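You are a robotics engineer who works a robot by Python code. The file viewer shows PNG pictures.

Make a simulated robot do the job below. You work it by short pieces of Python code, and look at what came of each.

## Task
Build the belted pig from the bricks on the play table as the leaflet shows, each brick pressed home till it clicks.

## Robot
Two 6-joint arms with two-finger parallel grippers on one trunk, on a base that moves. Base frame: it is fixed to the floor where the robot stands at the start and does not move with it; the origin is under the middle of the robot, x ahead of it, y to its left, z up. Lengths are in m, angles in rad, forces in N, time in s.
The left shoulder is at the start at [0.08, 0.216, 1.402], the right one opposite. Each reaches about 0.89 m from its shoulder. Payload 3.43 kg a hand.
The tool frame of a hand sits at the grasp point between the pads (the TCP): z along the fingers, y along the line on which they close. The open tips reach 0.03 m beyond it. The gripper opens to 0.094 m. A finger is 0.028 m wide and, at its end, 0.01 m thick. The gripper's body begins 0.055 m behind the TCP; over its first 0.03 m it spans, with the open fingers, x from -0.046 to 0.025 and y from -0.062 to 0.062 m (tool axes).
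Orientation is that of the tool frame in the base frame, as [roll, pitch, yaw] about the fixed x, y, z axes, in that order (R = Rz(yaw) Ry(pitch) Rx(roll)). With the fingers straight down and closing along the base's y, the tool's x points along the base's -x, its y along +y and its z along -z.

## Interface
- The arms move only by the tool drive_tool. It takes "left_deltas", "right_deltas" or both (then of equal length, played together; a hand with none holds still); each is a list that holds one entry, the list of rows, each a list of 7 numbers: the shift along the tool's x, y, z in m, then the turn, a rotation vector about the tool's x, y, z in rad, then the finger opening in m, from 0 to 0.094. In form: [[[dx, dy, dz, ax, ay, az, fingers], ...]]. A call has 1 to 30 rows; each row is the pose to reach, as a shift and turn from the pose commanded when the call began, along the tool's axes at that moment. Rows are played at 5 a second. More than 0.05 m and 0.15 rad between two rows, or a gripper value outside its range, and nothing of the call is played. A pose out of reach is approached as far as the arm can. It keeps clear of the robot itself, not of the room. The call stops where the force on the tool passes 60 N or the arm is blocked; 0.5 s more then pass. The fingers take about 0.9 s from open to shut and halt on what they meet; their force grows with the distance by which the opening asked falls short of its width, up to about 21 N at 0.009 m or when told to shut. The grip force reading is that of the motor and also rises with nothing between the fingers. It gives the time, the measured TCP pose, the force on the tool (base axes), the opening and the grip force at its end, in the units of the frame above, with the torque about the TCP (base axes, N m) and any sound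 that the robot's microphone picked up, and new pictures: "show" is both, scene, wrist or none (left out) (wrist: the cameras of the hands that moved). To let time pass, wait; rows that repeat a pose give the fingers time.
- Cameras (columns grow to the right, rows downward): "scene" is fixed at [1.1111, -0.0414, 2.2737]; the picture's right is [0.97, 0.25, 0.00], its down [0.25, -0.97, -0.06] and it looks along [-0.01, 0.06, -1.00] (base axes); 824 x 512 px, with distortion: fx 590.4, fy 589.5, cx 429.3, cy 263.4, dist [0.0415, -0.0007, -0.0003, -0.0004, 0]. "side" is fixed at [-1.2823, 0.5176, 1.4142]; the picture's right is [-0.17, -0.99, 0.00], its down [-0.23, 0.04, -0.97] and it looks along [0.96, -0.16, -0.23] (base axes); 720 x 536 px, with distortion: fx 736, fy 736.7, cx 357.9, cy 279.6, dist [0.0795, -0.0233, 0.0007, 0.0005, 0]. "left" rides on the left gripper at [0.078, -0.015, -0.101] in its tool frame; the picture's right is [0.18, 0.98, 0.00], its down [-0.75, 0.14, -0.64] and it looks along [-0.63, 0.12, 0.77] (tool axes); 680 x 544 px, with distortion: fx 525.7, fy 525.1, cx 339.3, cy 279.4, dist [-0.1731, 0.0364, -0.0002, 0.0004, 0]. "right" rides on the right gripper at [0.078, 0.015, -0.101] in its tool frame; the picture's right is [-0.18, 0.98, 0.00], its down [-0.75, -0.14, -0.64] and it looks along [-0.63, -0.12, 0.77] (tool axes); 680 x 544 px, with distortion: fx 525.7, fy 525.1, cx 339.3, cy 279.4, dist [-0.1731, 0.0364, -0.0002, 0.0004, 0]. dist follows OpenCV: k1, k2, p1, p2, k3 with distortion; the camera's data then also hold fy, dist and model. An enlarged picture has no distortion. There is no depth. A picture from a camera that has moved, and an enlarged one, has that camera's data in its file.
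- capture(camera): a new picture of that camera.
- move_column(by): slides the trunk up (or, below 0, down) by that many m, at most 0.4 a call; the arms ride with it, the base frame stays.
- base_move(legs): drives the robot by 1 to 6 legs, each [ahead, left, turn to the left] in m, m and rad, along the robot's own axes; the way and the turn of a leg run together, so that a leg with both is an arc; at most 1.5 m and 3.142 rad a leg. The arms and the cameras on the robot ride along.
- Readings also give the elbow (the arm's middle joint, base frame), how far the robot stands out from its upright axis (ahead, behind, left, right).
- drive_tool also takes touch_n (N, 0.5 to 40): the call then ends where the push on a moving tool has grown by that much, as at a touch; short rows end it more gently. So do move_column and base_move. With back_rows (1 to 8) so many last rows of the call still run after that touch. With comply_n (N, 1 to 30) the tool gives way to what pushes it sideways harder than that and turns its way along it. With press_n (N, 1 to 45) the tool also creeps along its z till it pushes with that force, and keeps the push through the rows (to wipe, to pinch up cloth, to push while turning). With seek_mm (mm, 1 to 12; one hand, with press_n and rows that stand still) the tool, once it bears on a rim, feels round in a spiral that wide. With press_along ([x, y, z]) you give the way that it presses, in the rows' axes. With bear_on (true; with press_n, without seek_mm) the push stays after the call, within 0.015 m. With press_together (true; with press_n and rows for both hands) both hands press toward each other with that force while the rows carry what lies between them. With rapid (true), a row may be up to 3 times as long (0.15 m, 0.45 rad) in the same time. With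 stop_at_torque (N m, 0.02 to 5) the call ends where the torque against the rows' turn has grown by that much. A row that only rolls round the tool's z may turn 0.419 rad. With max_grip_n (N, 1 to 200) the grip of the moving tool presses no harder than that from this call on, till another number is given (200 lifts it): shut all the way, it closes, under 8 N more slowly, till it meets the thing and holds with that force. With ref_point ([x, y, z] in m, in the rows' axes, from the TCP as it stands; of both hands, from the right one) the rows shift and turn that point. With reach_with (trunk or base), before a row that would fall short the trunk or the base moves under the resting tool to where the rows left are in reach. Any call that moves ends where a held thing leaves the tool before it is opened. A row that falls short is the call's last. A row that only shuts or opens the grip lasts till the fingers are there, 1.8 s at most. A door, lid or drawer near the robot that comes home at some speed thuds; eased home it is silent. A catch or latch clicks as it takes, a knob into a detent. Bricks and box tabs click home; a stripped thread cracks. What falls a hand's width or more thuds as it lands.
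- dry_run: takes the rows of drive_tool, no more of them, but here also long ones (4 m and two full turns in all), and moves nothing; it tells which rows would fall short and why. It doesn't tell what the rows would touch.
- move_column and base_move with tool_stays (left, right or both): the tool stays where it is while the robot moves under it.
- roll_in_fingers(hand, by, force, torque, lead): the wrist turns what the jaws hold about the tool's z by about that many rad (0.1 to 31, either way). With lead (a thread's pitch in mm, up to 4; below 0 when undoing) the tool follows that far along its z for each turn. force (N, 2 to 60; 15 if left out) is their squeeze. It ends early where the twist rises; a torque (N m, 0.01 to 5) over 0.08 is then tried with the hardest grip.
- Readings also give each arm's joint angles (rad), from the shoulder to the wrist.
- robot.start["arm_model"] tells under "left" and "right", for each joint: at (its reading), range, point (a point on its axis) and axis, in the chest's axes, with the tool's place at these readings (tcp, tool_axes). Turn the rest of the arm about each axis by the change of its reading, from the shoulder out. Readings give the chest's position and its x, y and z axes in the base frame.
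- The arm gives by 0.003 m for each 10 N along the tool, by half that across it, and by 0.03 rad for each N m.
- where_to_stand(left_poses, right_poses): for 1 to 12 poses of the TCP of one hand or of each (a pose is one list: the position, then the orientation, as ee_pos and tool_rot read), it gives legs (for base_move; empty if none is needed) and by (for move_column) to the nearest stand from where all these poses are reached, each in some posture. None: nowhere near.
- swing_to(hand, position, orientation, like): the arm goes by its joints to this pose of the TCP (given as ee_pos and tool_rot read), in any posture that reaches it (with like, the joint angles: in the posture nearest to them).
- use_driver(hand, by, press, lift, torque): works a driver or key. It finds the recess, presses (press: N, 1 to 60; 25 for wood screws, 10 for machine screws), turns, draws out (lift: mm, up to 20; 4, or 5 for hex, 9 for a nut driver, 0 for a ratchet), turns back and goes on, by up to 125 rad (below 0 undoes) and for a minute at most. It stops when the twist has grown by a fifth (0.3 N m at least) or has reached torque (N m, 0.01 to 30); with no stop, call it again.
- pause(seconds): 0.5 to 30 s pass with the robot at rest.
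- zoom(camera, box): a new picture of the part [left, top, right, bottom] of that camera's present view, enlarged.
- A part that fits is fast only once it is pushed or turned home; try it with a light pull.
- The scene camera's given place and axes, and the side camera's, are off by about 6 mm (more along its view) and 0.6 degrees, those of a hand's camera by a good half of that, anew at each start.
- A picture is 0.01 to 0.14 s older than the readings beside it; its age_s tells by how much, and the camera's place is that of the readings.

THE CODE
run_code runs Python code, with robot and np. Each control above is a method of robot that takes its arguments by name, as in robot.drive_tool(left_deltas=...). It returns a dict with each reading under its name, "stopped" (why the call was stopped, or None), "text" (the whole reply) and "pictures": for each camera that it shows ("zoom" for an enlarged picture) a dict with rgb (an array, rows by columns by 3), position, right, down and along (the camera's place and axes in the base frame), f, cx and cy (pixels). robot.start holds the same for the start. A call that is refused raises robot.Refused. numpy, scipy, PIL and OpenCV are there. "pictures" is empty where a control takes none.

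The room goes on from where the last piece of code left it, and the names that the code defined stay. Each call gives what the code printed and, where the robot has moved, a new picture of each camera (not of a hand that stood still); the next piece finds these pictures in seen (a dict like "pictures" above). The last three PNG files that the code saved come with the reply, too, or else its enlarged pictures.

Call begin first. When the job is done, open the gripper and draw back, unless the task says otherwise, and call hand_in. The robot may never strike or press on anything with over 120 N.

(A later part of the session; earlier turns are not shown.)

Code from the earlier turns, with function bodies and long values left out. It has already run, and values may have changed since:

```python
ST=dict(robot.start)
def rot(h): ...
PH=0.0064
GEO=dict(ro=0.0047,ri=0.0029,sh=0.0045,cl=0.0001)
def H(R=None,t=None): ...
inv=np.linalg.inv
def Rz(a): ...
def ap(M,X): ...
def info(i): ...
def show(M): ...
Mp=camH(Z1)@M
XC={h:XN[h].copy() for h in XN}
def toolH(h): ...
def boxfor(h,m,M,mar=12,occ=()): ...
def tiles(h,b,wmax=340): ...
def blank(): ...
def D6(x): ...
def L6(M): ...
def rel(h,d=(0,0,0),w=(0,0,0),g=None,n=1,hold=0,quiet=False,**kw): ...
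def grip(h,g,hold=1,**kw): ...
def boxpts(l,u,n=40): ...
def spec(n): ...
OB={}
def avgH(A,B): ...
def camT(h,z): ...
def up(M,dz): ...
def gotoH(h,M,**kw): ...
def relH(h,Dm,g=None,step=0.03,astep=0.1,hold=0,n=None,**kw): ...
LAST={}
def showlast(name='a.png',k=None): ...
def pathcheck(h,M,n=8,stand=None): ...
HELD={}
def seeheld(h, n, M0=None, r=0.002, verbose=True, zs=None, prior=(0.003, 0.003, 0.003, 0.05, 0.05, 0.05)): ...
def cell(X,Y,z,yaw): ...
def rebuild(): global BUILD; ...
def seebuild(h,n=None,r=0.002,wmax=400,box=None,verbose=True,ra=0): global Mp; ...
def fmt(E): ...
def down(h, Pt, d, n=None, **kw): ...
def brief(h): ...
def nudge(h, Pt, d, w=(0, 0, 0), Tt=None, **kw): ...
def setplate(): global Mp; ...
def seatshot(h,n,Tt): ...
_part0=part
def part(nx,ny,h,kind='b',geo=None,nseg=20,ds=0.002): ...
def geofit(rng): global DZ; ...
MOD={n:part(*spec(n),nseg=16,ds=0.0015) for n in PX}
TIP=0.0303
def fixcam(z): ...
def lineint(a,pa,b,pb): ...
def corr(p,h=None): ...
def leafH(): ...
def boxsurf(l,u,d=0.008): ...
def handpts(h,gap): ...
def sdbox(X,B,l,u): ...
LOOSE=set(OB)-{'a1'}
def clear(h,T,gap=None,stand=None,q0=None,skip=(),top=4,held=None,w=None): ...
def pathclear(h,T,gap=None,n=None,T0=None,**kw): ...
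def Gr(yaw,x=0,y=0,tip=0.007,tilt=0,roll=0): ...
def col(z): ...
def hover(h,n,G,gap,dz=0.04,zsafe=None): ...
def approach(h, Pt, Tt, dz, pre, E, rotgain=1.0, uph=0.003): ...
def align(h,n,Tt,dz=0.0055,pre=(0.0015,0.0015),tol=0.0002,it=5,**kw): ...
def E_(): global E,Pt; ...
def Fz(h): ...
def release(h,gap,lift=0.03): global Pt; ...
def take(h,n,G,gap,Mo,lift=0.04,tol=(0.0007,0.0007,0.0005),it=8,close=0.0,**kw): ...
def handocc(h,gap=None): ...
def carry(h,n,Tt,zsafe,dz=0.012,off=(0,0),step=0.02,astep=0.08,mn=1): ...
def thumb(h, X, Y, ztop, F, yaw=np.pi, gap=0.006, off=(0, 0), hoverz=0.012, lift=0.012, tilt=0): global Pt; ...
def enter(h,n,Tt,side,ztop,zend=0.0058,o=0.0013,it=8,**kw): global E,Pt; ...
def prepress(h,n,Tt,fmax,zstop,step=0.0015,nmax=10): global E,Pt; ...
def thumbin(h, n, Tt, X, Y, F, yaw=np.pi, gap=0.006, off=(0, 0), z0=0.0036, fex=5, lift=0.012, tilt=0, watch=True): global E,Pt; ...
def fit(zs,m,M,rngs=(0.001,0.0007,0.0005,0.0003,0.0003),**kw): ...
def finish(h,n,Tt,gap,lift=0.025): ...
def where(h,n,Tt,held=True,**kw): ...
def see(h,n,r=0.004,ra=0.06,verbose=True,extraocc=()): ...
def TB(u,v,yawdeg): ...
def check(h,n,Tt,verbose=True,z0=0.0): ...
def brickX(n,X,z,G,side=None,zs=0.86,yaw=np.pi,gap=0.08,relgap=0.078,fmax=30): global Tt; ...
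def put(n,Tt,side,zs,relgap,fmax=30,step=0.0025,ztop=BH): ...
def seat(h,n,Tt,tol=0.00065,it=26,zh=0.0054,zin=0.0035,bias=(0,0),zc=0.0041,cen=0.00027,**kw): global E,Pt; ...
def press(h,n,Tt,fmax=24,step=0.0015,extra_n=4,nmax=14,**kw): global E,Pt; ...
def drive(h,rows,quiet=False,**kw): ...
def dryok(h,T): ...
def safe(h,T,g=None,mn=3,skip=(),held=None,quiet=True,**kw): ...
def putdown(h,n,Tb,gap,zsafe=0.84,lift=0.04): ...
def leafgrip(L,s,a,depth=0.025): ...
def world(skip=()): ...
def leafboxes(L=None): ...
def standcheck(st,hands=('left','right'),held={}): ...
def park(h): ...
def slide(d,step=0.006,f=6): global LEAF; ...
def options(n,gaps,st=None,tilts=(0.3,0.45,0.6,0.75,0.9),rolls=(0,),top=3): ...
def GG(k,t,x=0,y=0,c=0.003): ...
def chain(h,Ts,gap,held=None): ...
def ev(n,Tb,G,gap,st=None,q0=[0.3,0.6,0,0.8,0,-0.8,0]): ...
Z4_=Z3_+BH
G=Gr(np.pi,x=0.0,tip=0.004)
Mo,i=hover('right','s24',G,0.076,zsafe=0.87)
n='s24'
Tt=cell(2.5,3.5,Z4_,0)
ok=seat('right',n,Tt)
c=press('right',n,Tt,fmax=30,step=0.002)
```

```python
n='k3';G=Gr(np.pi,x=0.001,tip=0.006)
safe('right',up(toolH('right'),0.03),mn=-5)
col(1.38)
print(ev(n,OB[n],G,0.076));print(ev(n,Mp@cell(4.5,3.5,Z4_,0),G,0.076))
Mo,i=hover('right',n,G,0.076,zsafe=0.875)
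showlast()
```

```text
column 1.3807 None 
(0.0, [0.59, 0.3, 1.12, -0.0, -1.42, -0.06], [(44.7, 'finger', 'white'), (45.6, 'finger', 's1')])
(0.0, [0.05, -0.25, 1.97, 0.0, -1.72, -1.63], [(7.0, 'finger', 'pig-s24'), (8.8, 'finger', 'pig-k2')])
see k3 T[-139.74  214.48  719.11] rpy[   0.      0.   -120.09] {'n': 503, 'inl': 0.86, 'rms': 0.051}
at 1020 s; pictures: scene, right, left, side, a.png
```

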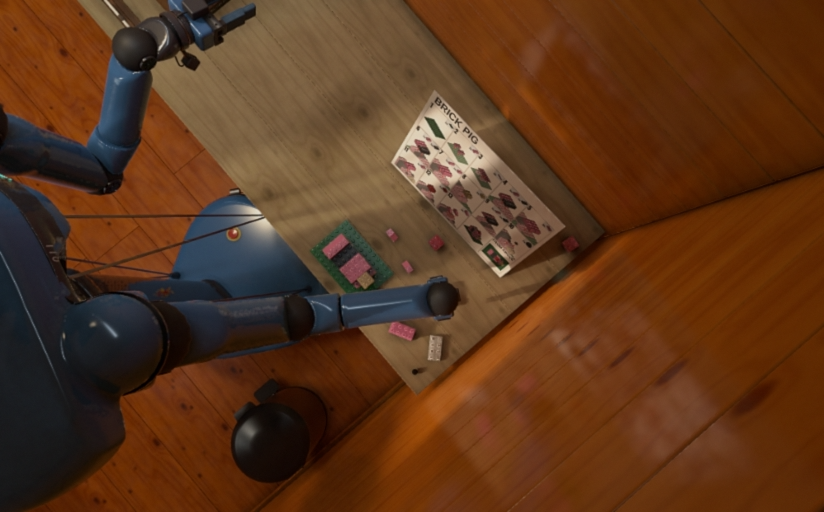

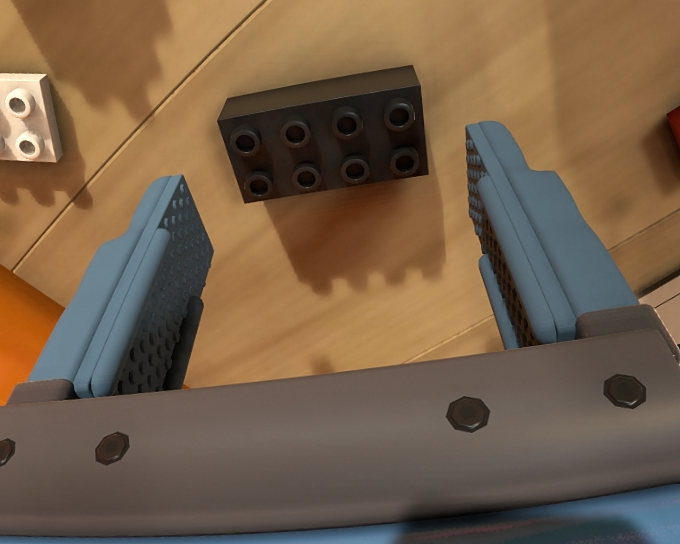

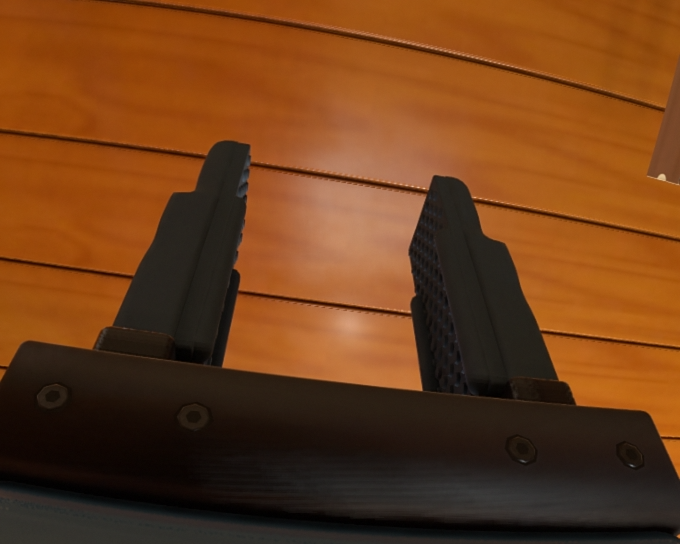

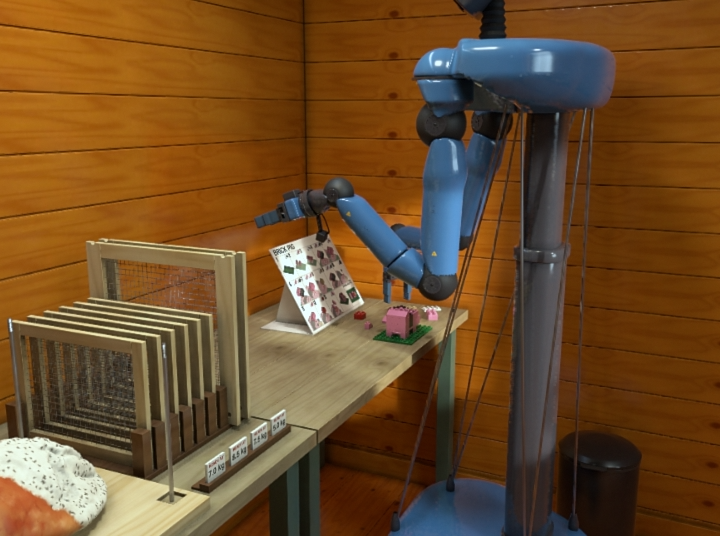

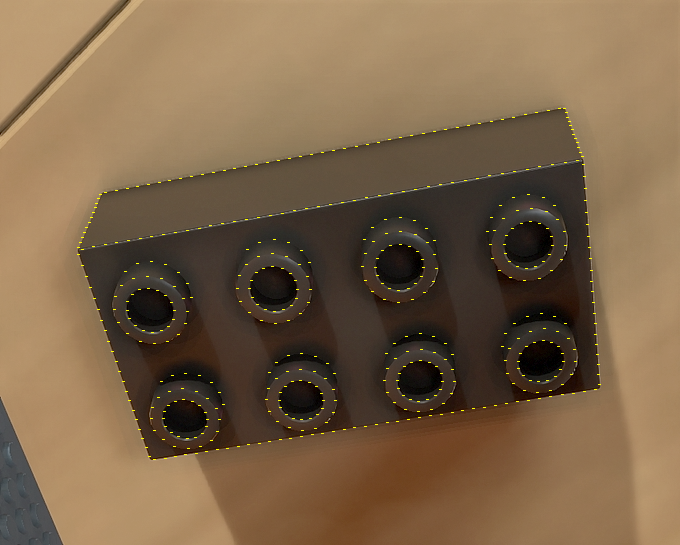

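```python
take('right',n,G,0.076,Mo,tol=(0.0008,0.0008,0.001),max_grip_n=200)
safe('right',up(toolH('right'),0.05),mn=-5,step=0.02)
col(1.41)
Tt=cell(4.5,3.5,Z4_,0)
print(put(n,Tt,(1,0),0.875,0.076,30))
showlast()
```

```text
clear 0.0 [(6.3, 'finger', 'table'), (43.6, 'finger', 'white'), (46.4, 'finger', 's1')]
  grasp err d(mm)[ 0.22 -0.17  0.95] rot(deg)[ 0.22 -0.14 -0.12] 0.86 1
right T[-140.2  213.4  755.4] F[ 0.1 -0.   0. ] M[ 0.01 -0.02 -0.01] gap 0.0628 gf 21.5 | 
held k3 tip in part [1.19 0.24 6.27] tool z in part [-0.26 -0.22] look yaw -179.81 {'n': 460, 'inl': 0.93, 'rms': 0.062}
column 1.4074 None 
  err d(mm)[ 4.71 -1.02 23.33] rot(deg)[-0.69 -1.96  0.23] | plate T[-360.7   103.63  718.87] rpy[0.03 0.12 0.63] 0.7 | held 0.77
  err d(mm)[ 1.44  0.28 22.09] rot(deg)[ 0.25 -0.12  0.21] | plate T[-360.67  103.53  719.41] rpy[-0.01  0.12  0.56] 0.71 | held None
beside True
right T[-374.3  103.3  832.5] F[0.1 0.1 0.4] M[ 0.01  0.03 -0.04] gap 0.0628 gf 21.1 | stopped in row 5 (right hand): touch
seat True [-0.3, 0.6, 5.8] T[0.1, 0.0, 4.3] T[0.1, -0.2, 3.9] d(mm)[ 0.13 -0.22  3.94] rot(deg)[-0.1   0.13  0.13]
in True
right T[-374.8  104.2  828.5] F[ 0.8 -3.6 27. ] M[-0.21 -0.05 -0.01] gap 0.0628 gf 21.6 | heard: click
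press 5N/3.1 11N/3.0 15N/2.7 17N/1.2 20N/-0.2 27N/-0.4 28N/-0.3 29N/-0.2 d(mm)[ 0.07  0.04 -0.17] rot(deg)[ 0.37 -0.53 -0.27]
click True
check k3 d(mm)[-0.09  0.17 -0.49] rot(deg)[ 0.53 -0.4  -0.32] {'n': 504, 'inl': 0.78, 'rms': 0.068} | plate T[-360.12  103.77  719.6 ] rpy[0.   0.   0.71] 0.75
True
at 1054 s; pictures: scene, right, left, side, a.png
```

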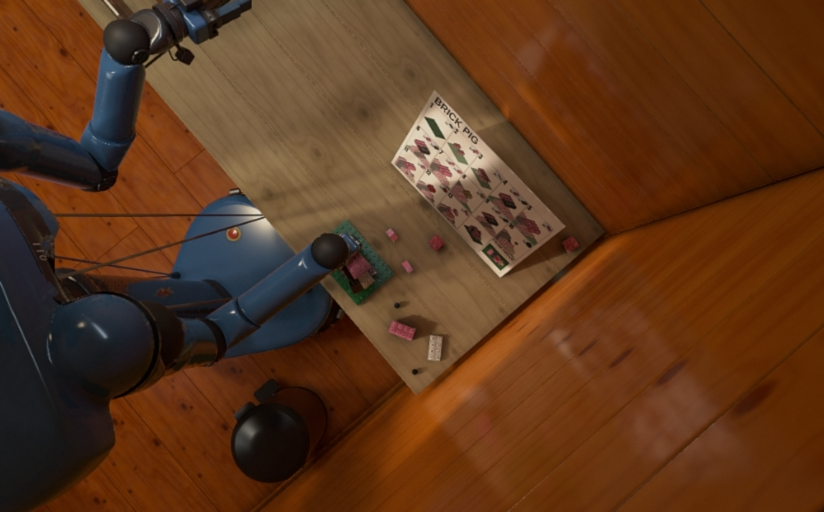

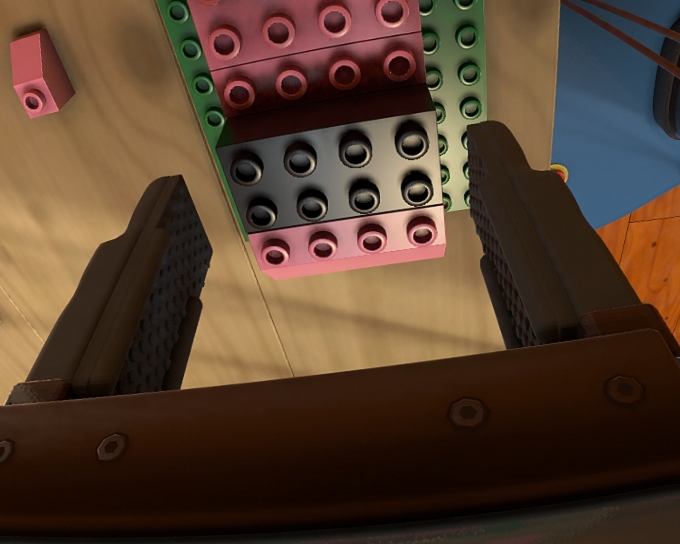

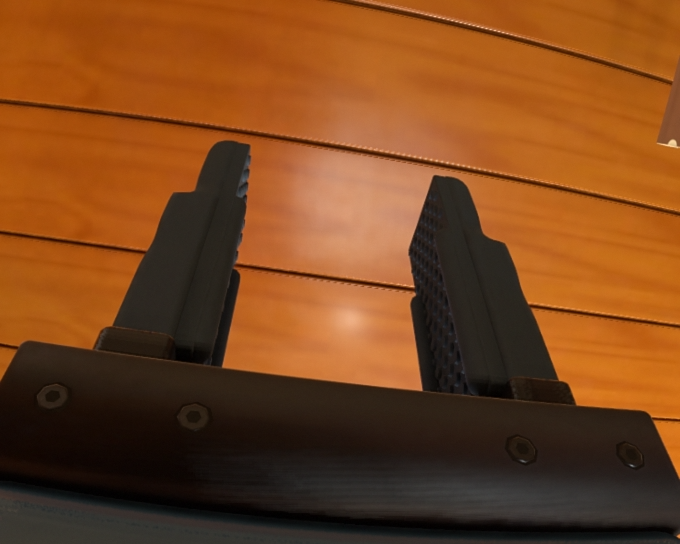

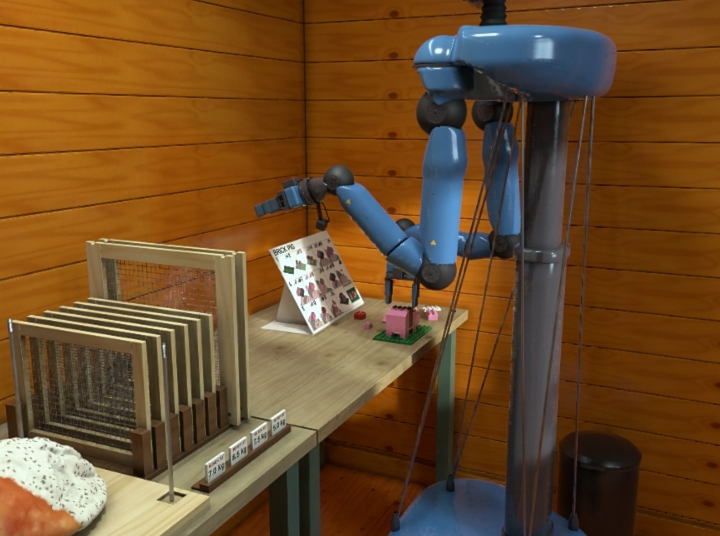

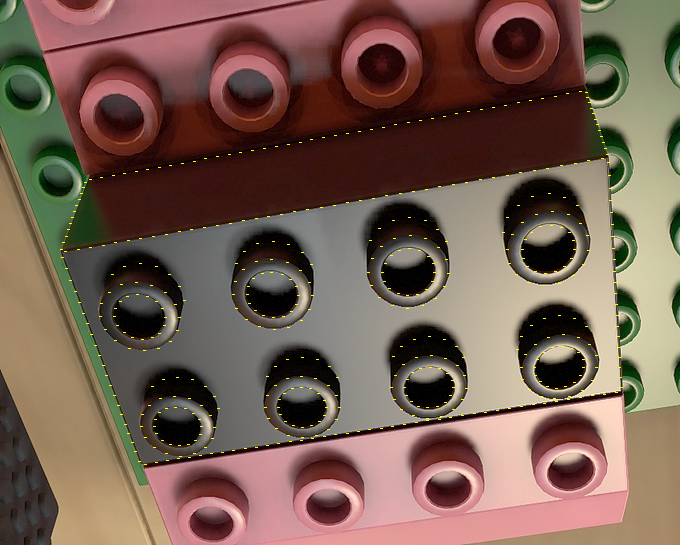

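```python
print(TIP)
for n in ['r1','r2']:
    for yaw in [0,30,60,90,120,150,180]:
        Tb=H(Rz(np.radians(yaw))@TB(0,0,0)[:3,:3],OB[n][:3,3])
        print(n,yaw,ev(n,Tb,Gr(0,tip=0.002),0.03))
blank()
```

```text
0.0303
r1 0 (0.0, [0.6, -0.01, 1.41, 0.0, -1.41, 0.98], [(8.5, 'finger', 'p6'), (45.3, 'cam', 'pigstuds-tan')])
r1 30 (0.0, [0.6, -0.01, 1.41, 0.0, -1.41, 0.45], [(8.7, 'finger', 'p6'), (41.4, 'finger', 'plate')])
r1 60 (0.0, [0.6, -0.01, 1.41, 0.0, -1.41, -0.07], [(5.4, 'finger', 'p6'), (26.2, 'body', 'pig-tan')])
r1 90 (0.0, [0.6, -0.01, 1.41, 0.0, -1.41, -0.59], [(12.2, 'finger', 'p6'), (27.4, 'body', 'pig-tan')])
r1 120 (0.0, [0.6, -0.01, 1.41, 0.0, -1.41, -1.12], [(19.9, 'body', 'pigstuds-tan'), (20.2, 'body', 'pig-tan')])
r1 150 (0.0, [0.6, -0.01, 1.41, 0.0, -1.41, -1.64], [(20.4, 'body', 'pigstuds-tan'), (21.0, 'body', 'pig-tan')])
r1 180 (0.0, [0.6, -0.01, 1.41, 0.0, -1.41, -2.16], [(8.5, 'finger', 'p6'), (41.2, 'body', 'pig-tan')])
r2 0 (0.0, [1.05, 0.19, 1.17, -0.0, -1.36, 0.53], [(10.1, 'body', 'wallR'), (19.5, 'finger', 'white')])
r2 30 (0.0, [1.05, 0.19, 1.17, -0.0, -1.36, 0.01], [(-12.7, 'body', 'wallR'), (16.9, 'finger', 'white')])
r2 60 (0.0, [1.05, 0.19, 1.17, -0.0, -1.36, -0.52], [(-18.6, 'body', 'wallR'), (24.4, 'finger', 'white')])
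r2 90 (0.0, [1.05, 0.19, 1.17, -0.0, -1.36, -1.04], [(-3.9, 'body', 'wallR'), (34.1, 'finger', 'white')])
r2 120 (0.0, [1.05, 0.19, 1.17, -0.0, -1.36, -1.56], [(-8.1, 'body', 'wallR'), (26.4, 'finger', 'white')])
r2 150 (0.0, [1.05, 0.2, 1.17, -0.0, -1.36, -2.09], [(-30.0, 'cam', 'wallR'), (17.0, 'finger', 'white')])
r2 180 (0.0, [1.05, 0.2, 1.17, -0.0, -1.36, -2.61], [(-48.9, 'cam', 'wallR'), (19.5, 'finger', 'white')])
at 1054 s; pictures: z.png
```

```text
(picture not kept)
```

```python
n='r1';OB[n]=H(Rz(np.radians(110))@TB(0,0,0)[:3,:3],OB[n][:3,3]);G=Gr(0,tip=0.0018)
safe('right',up(toolH('right'),0.025),mn=-5)
col(1.39)
print(ev(n,OB[n],G,0.028))
Mo,i=hover('right',n,G,0.028,zsafe=0.88,dz=0.03)
showlast(); print(GEO)
```

```text
column 1.3904 None 
(0.0, [0.6, -0.02, 1.48, 0.0, -1.46, -0.95], [(21.3, 'finger', 'p6'), (23.8, 'body', 'pig-tan')])
see r1 T[-196.51  120.68  719.06] rpy[  0.   0. 110.] {'n': 62, 'inl': 0.89, 'rms': 0.063}
{'ro': np.float64(0.00460328114336129), 'ri': np.float64(0.0029808049653836264), 'sh': np.float64(0.004022932253722937), 'cl': np.float64(0.0002334294393663719), 'zb': np.float64(0.00032422433527997795), 'zt': 0, 'drb': np.float64(0.00015038050170904183), 'lip': 0.0064}
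at 1059 s; pictures: scene, right, left, side, a.png
```

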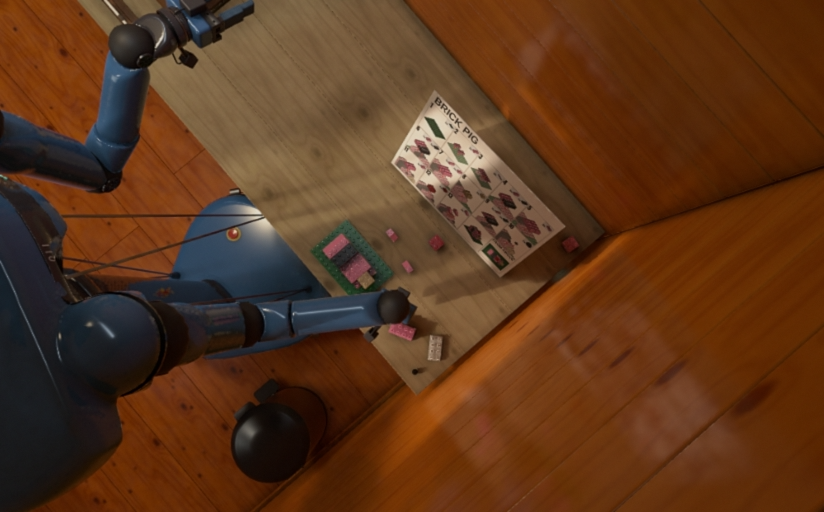

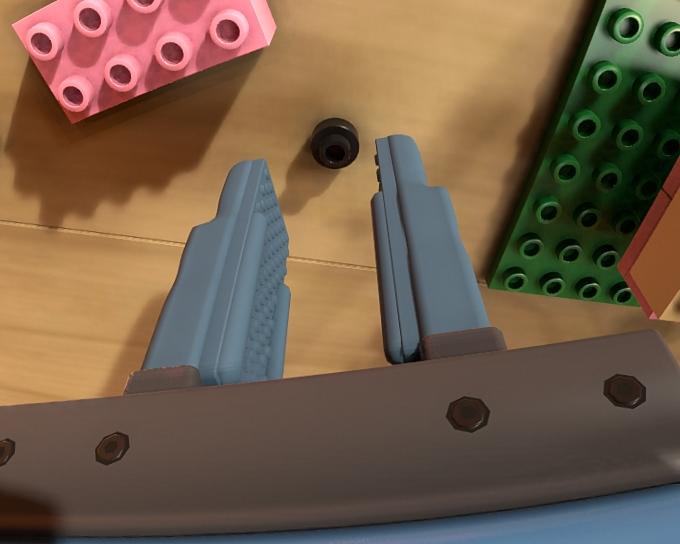

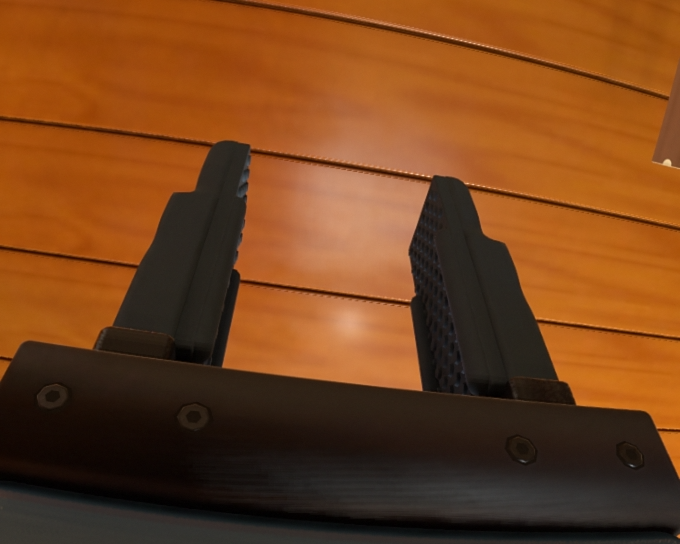

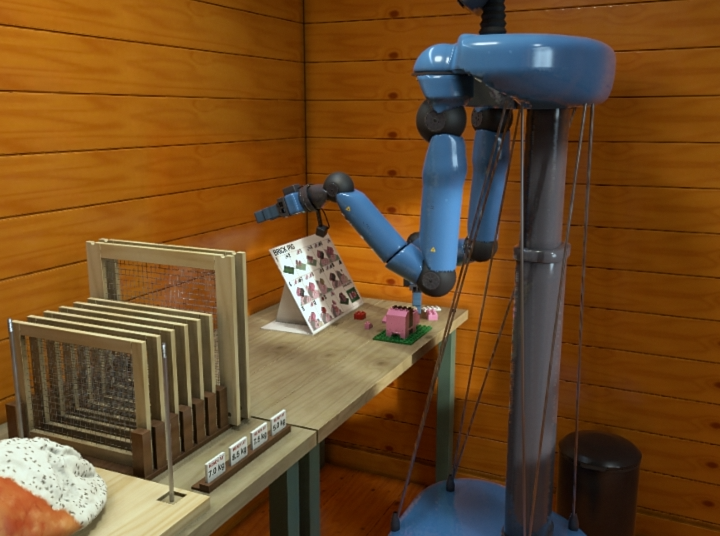

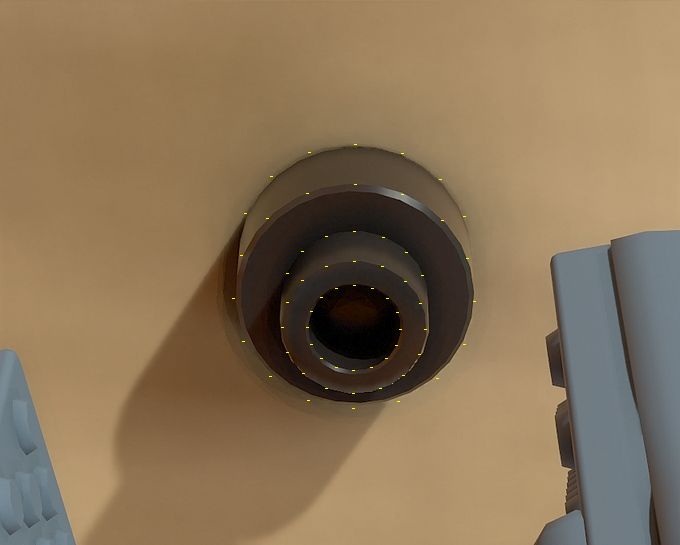

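```python
def roundmodel(rr,c,nseg=60,zb=0.0003):
    m=_part0(1,1,PH,'r',dict(GEO,rr=rr),nseg,0.002);P=m['P'];K=m['K']
    top=(K==4)&(P[:,2]>PH-1e-6);bot=(K==4)&(P[:,2]<1e-6)
    P[top,2]-=c;P[bot,2]+=zb
    s=K==3;P[s]+=m['N1'][s]*GEO['drb']
    return m
zs=LAST['zs'];M0=LAST['items'][0][1];occ=LAST['occ'];C=camT('right',zs[0])
for rr in [0.0075,0.0076,0.0077,0.0078]:
    for c in [0,0.0002,0.0004]:
        m=roundmodel(rr,c)
        M,i=fit(zs,m,M0,dof=(0,1,2),occ=occ,rngs=(0.0005,0.0003,0.0003,0.0002,0.0002),prior=[.01,.01,.01,1,1,.1])
        print(rr,c,show(C@M),info(i))
blank()
```

```text
0.0075 0 T[-196.41  119.08  722.04] rpy[  0.   0. 110.] {'n': 228, 'inl': 0.82, 'rms': 0.067}
0.0075 0.0002 T[-196.3   118.74  722.81] rpy[  0.   0. 110.] {'n': 228, 'inl': 0.87, 'rms': 0.063}
0.0075 0.0004 T[-196.29  118.72  722.97] rpy[  0.   0. 110.] {'n': 224, 'inl': 0.88, 'rms': 0.079}
0.0076 0 T[-196.36  119.35  721.56] rpy[  0.   0. 110.] {'n': 228, 'inl': 0.85, 'rms': 0.072}
0.0076 0.0002 T[-196.38  119.4   721.51] rpy[  0.   0. 110.] {'n': 228, 'inl': 0.9, 'rms': 0.067}
0.0076 0.0004 T[-196.4   119.48  721.4 ] rpy[  0.   0. 110.] {'n': 224, 'inl': 0.98, 'rms': 0.071}
0.0077 0 T[-196.43  119.96  720.38] rpy[  0.   0. 110.] {'n': 228, 'inl': 0.94, 'rms': 0.064}
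0.0077 0.0002 T[-196.45  120.05  720.21] rpy[  0.   0. 110.] {'n': 228, 'inl': 0.96, 'rms': 0.06}
0.0077 0.0004 T[-196.48  120.16  720.03] rpy[  0.   0. 110.] {'n': 224, 'inl': 0.98, 'rms': 0.054}
0.0078 0 T[-196.51  120.55  719.21] rpy[  0.   0. 110.] {'n': 228, 'inl': 0.94, 'rms': 0.059}
0.0078 0.0002 T[-196.55  120.73  718.85] rpy[  0.   0. 110.] {'n': 228, 'inl': 0.93, 'rms': 0.045}
0.0078 0.0004 T[-196.57  120.81  718.74] rpy[  0.   0. 110.] {'n': 224, 'inl': 0.97, 'rms': 0.05}
at 1059 s; pictures: z.png
```

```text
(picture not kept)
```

```python
MOD['r1']=MOD['r2']=roundmodel(0.00774,0.0004)
h='right'
Mo,i=see(h,n,r=0.002)
e,w,q=pathclear(h,OB[n]@G,0.028,skip=[n]);print('clear',e,w)
r=relH(h,Mo@up(G,0.004),g=0.028,hold=1,touch_n=3,quiet=True);print(r['stopped'])
Mo,i=see(h,n,r=0.002);print(fmt(Mo@G));showlast('a.png')
M6,i=see(h,'p6',r=0.002);print('round in p6 frame',(inv(M6)@Mo)[:3,3]*1e3);showlast('b.png')
```

```text
see r1 T[-196.52  120.39  719.56] rpy[  0.   0. 110.] {'n': 224, 'inl': 0.94, 'rms': 0.052}
clear 0.0 [(2.1, 'finger', 'table'), (20.9, 'finger', 'p6'), (23.8, 'body', 'pig-tan')]
None
see r1 T[-197.22  119.44  719.37] rpy[  0.   0. 110.] {'n': 212, 'inl': 0.94, 'rms': 0.05}
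d(mm)[-1.13  0.67  4.2 ] rot(deg)[-0.16 -0.1   0.06]
see p6 T[-139.14   87.71  719.22] rpy[  0.     0.   117.99] {'n': 406, 'inl': 0.84, 'rms': 0.052}
round in p6 frame [55.2799 36.3885  0.152 ]
at 1061 s; pictures: scene, right, side, a.png, b.png
```

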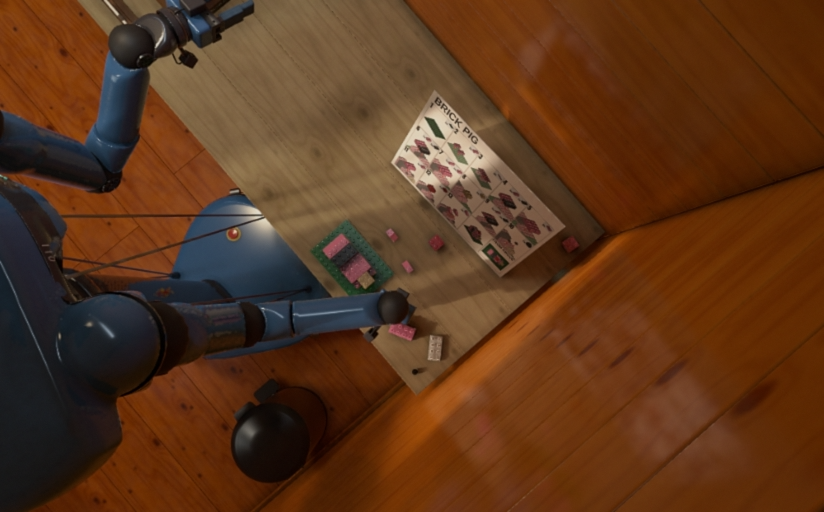

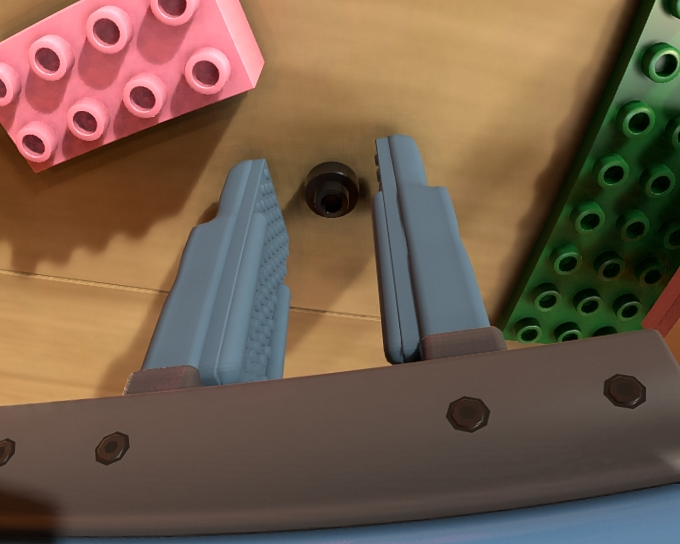

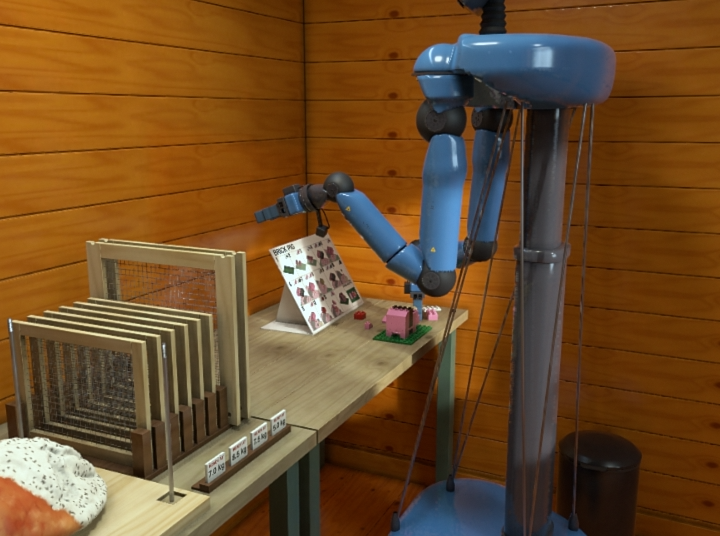

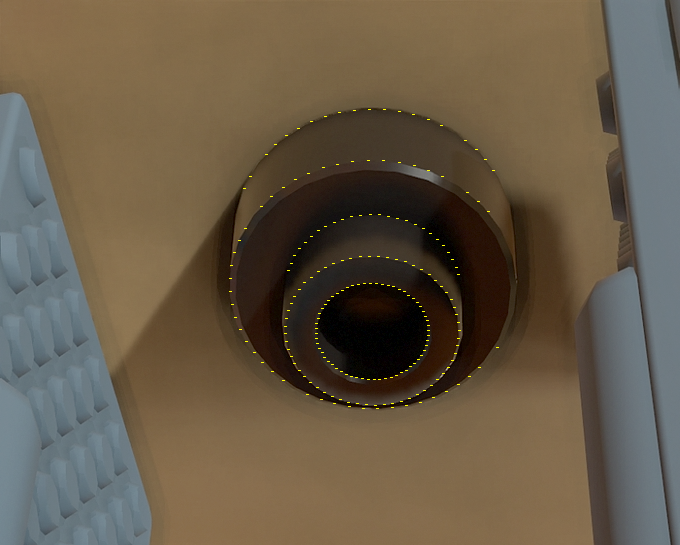

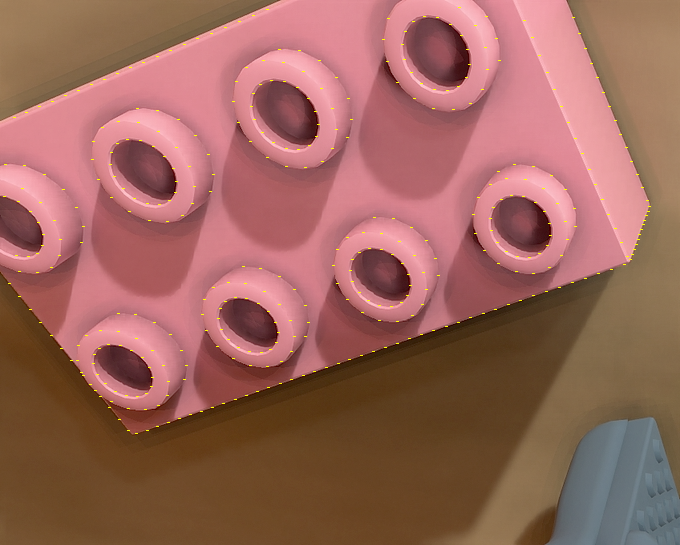

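```python
def seeround(h,n,dof=(0,1),verbose=True,rngs=(0.001,0.0007,0.0005,0.0003,0.0003),store=True):
    m=MOD[n];occ=handocc(h,ST[h+'_finger_gap']+0.003);M=inv(XC[h])@HELD[h]
    zs=tiles(h,boxfor(h,m,M,15,occ),330)
    M,i=fit(zs,m,M,dof=dof,occ=occ,rngs=rngs,prior=(.003,.003,.003,.1,.1,.05))
    Hh=XC[h]@M;LAST.update(zs=zs,items=[(m,M)],occ=occ)
    if store:HELD[h]=Hh
    if verbose:
        Gi=inv(Hh);print('held',n,dof,'tip in part',np.round(ap(Gi,[[0,0,TIP]])[0]*1e3,2),'tool z in part',np.round(np.degrees(Gi[:2,2]),2),info(i))
    return Hh,i
r=relH(h,Mo@G,n=4,hold=2,touch_n=3,quiet=True);print(r['stopped'])
for k in range(8):
    Mo,i=see(h,n,r=0.002,verbose=False);x=L6(Mo@G);print(fmt(Mo@G),i['inl'])
    if (np.abs(x[:3])<np.array([0.0012,0.0006,0.0004])).all() or k==7:break
    rel(h,x[:3]*0.6,hold=2,quiet=True)
grip(h,0,hold=2,max_grip_n=200);HELD[h]=Mo;LOOSE.discard(n)
for d in [(0,1),(0,1,2),(0,1,2,3,4)]: seeround(h,n,d,store=(d==(0,1)))
rel(h,rot(h).T@[0,0,0.03],n=5,hold=1)
for d in [(0,1),(0,1,2),(0,1,2,3,4)]: seeround(h,n,d,store=(d==(0,1)))
showlast()
```

```text
None
d(mm)[ 1.38 -0.95 -0.16] rot(deg)[0.09 0.38 0.01] 0.96
d(mm)[ 1.44 -0.86 -0.05] rot(deg)[0.08 0.39 0.01] 0.96
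d(mm)[0.08 0.13 0.67] rot(deg)[0.08 0.36 0.06] 0.94
d(mm)[0.26 0.22 0.68] rot(deg)[0.08 0.36 0.05] 0.94
d(mm)[-0.04 -0.53  0.  ] rot(deg)[0.05 0.4  0.02] 0.96
right T[-197.9  118.9  751.3] F[ 0.2  0.1 -0. ] M[-0.01 -0.01  0.03] gap 0.0149 gf 21.0 | 
held r1 (0, 1) tip in part [-0.08 -0.16  1.8 ] tool z in part [0.4  0.05] {'n': 131, 'inl': 0.92, 'rms': 0.053}
held r1 (0, 1, 2) tip in part [ 0.11 -0.22  1.49] tool z in part [0.4  0.05] {'n': 130, 'inl': 0.91, 'rms': 0.054}
held r1 (0, 1, 2, 3, 4) tip in part [ 0.17 -0.25  1.43] tool z in part [ 0.6  -0.23] {'n': 129, 'inl': 0.91, 'rms': 0.057}
right T[-196.2  118.5  781.2] F[0.1 0.6 0.1] M[ 0.01 -0.04  0.02] gap 0.0149 gf 21.3 | 
held r1 (0, 1) tip in part [-0.09 -0.14  1.8 ] tool z in part [0.4  0.05] {'n': 131, 'inl': 0.89, 'rms': 0.058}
held r1 (0, 1, 2) tip in part [ 0.13 -0.21  1.42] tool z in part [0.4  0.05] {'n': 130, 'inl': 0.9, 'rms': 0.058}
held r1 (0, 1, 2, 3, 4) tip in part [ 0.2  -0.29  1.29] tool z in part [ 0.5  -0.77] {'n': 130, 'inl': 0.92, 'rms': 0.064}
at 1068 s; pictures: scene, right, side, a.png
```

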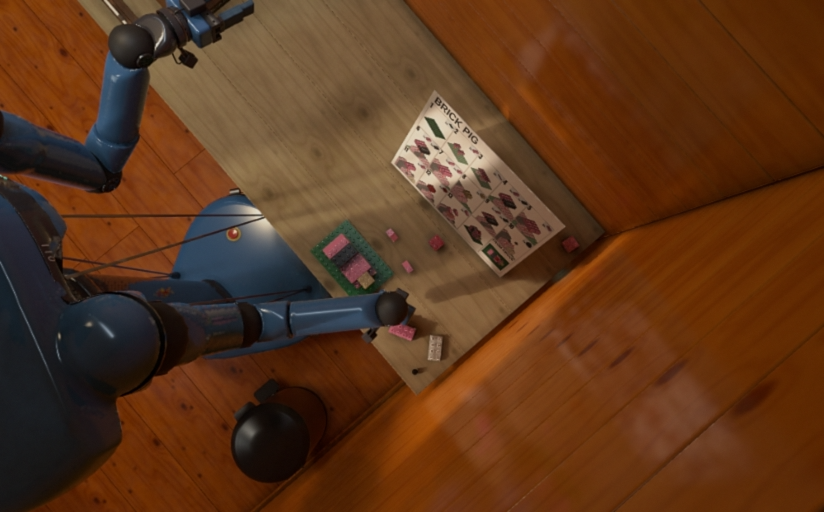

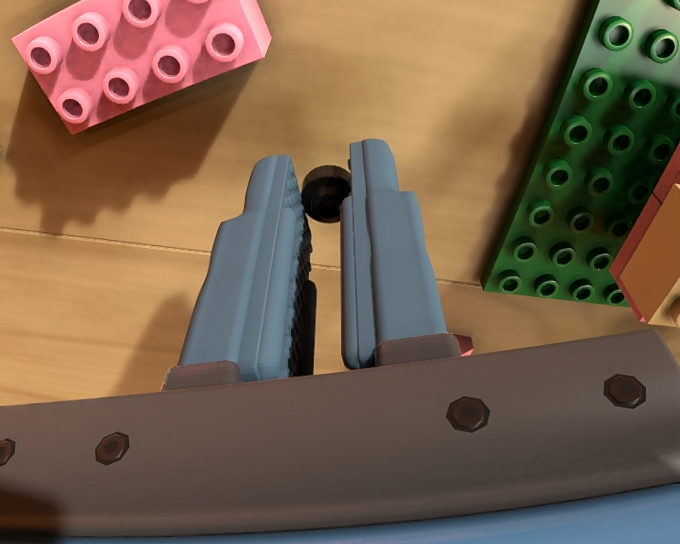

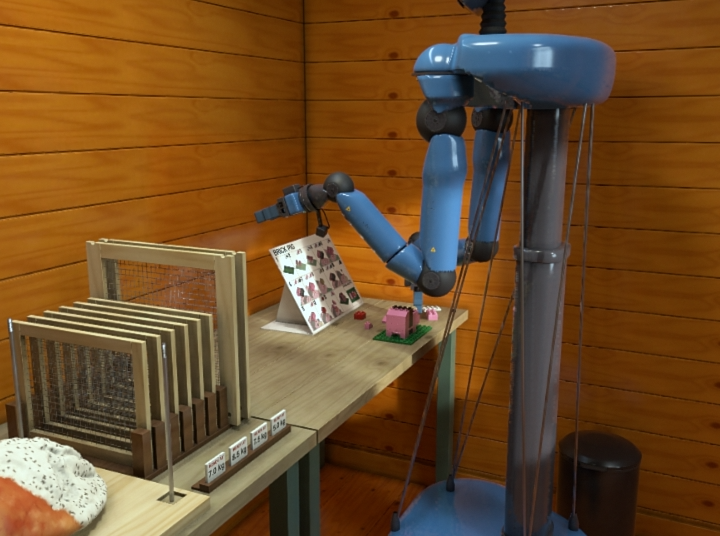

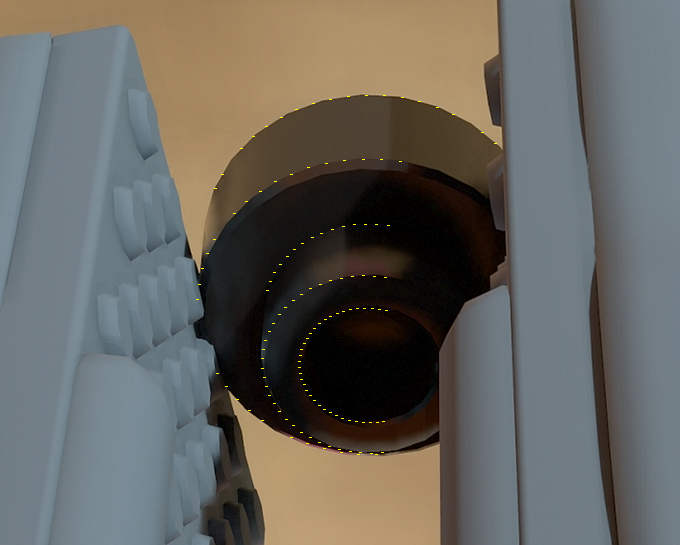

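```python
_seeheld=seeheld
def seeheld(h,n,M0=None,r=0.002,verbose=True,**kw):
    if MOD[n]['size'][3]=='r': return seeround(h,n,(0,1),verbose=verbose)
    return _seeheld(h,n,M0=M0,r=r,verbose=verbose,**kw)
safe(h,up(toolH(h),0.06),mn=-5,step=0.015)
col(1.41)
Tt=cell(8,2,Z4_,np.pi)
carry(h,n,Tt,0.875,step=0.015)
Pt,E=where(h,n,Tt)
showlast()
```

```text
column 1.4079 None 
  err d(mm)[ 2.75  1.17 10.63] rot(deg)[ 0.06 -0.16 -0.08] | plate T[-359.81  104.6   719.55] rpy[0.03 0.12 0.61] 0.72 | held 0.87
at 1075 s; pictures: scene, right, left, side, a.png
```

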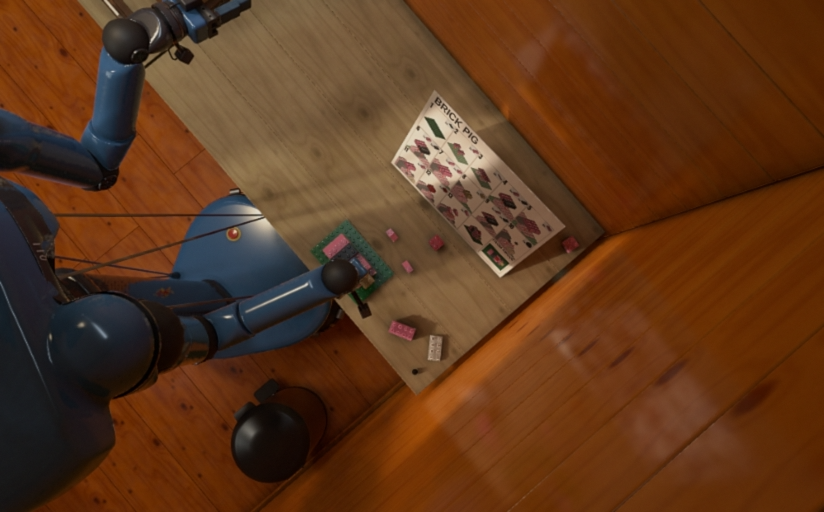

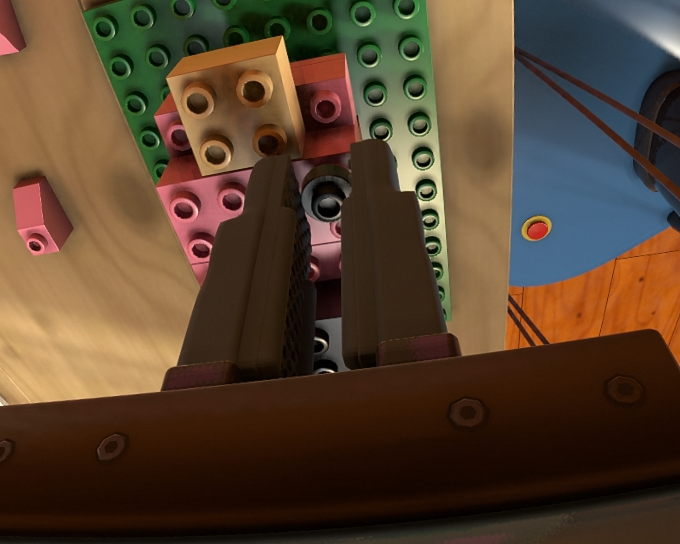

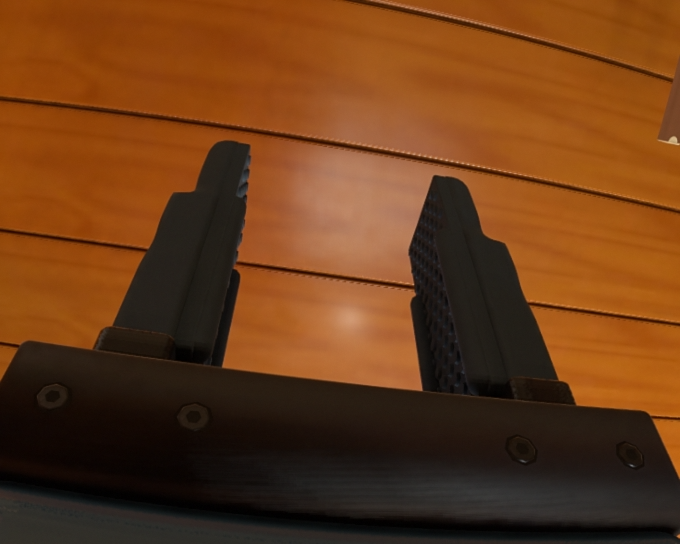

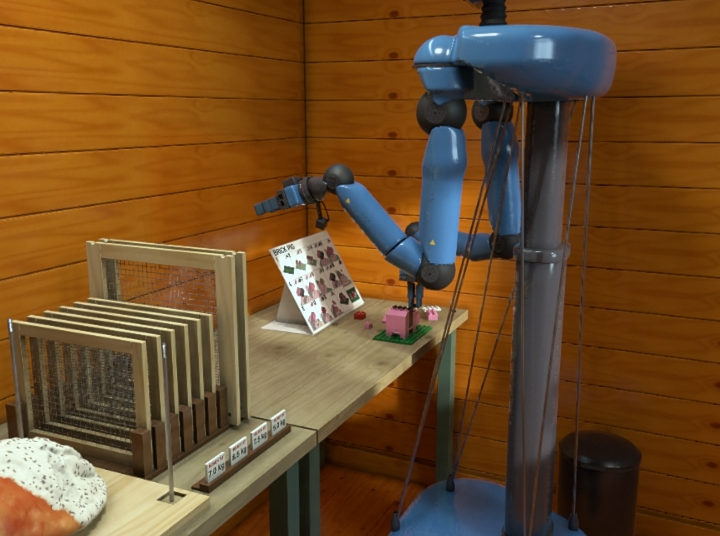

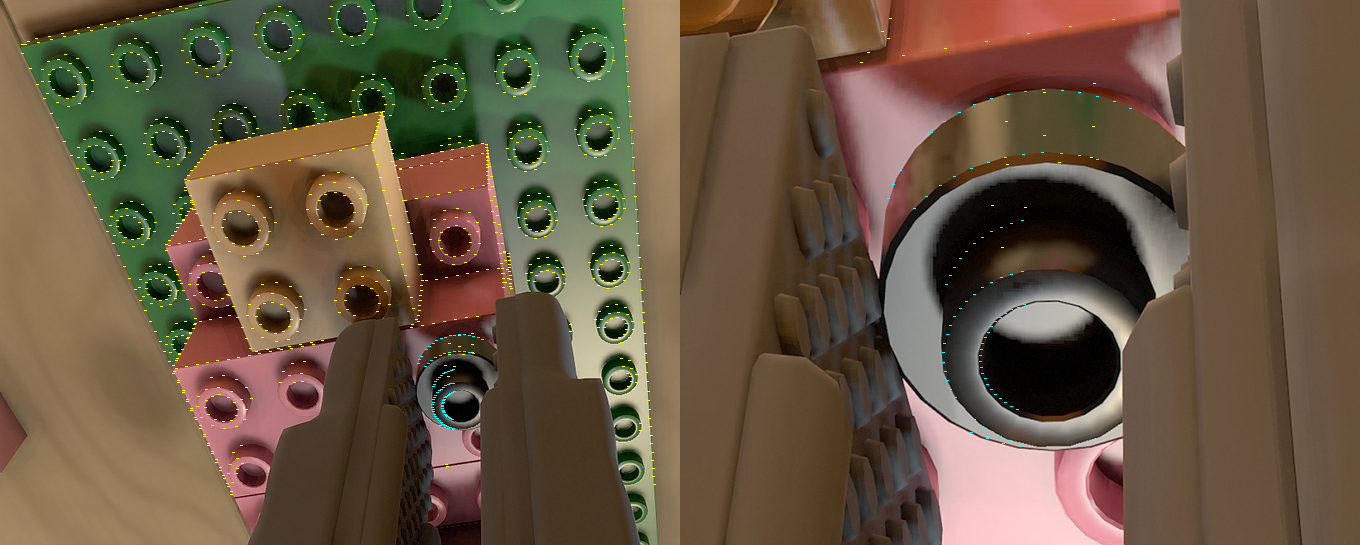

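```python
ok=seat(h,n,Tt,tol=0.0005);print('in',ok,Fz(h))
showlast()
```

```text
right T[-319.7   81.1  826.4] F[ 0.6 -0.2  1. ] M[-0.03 -0.01  0.  ] gap 0.0149 gf 21.2 | stopped in row 4 (right hand): touch
seat True [-0.1, -0.8, 6.2] [-0.1, -0.7, 5.8] [-0.0, -0.6, 5.7] [-0.8, 0.2, 5.4] [-0.8, 0.2, 5.4] [-0.8, 0.3, 6.2] [0.0, -0.3, 5.7] T[-0.2, 0.1, 3.5] d(mm)[-0.25  0.05  3.51] rot(deg)[ 0.11 -0.14 -0.17]
in True 1.0
at 1082 s; pictures: scene, right, side, a.png
```

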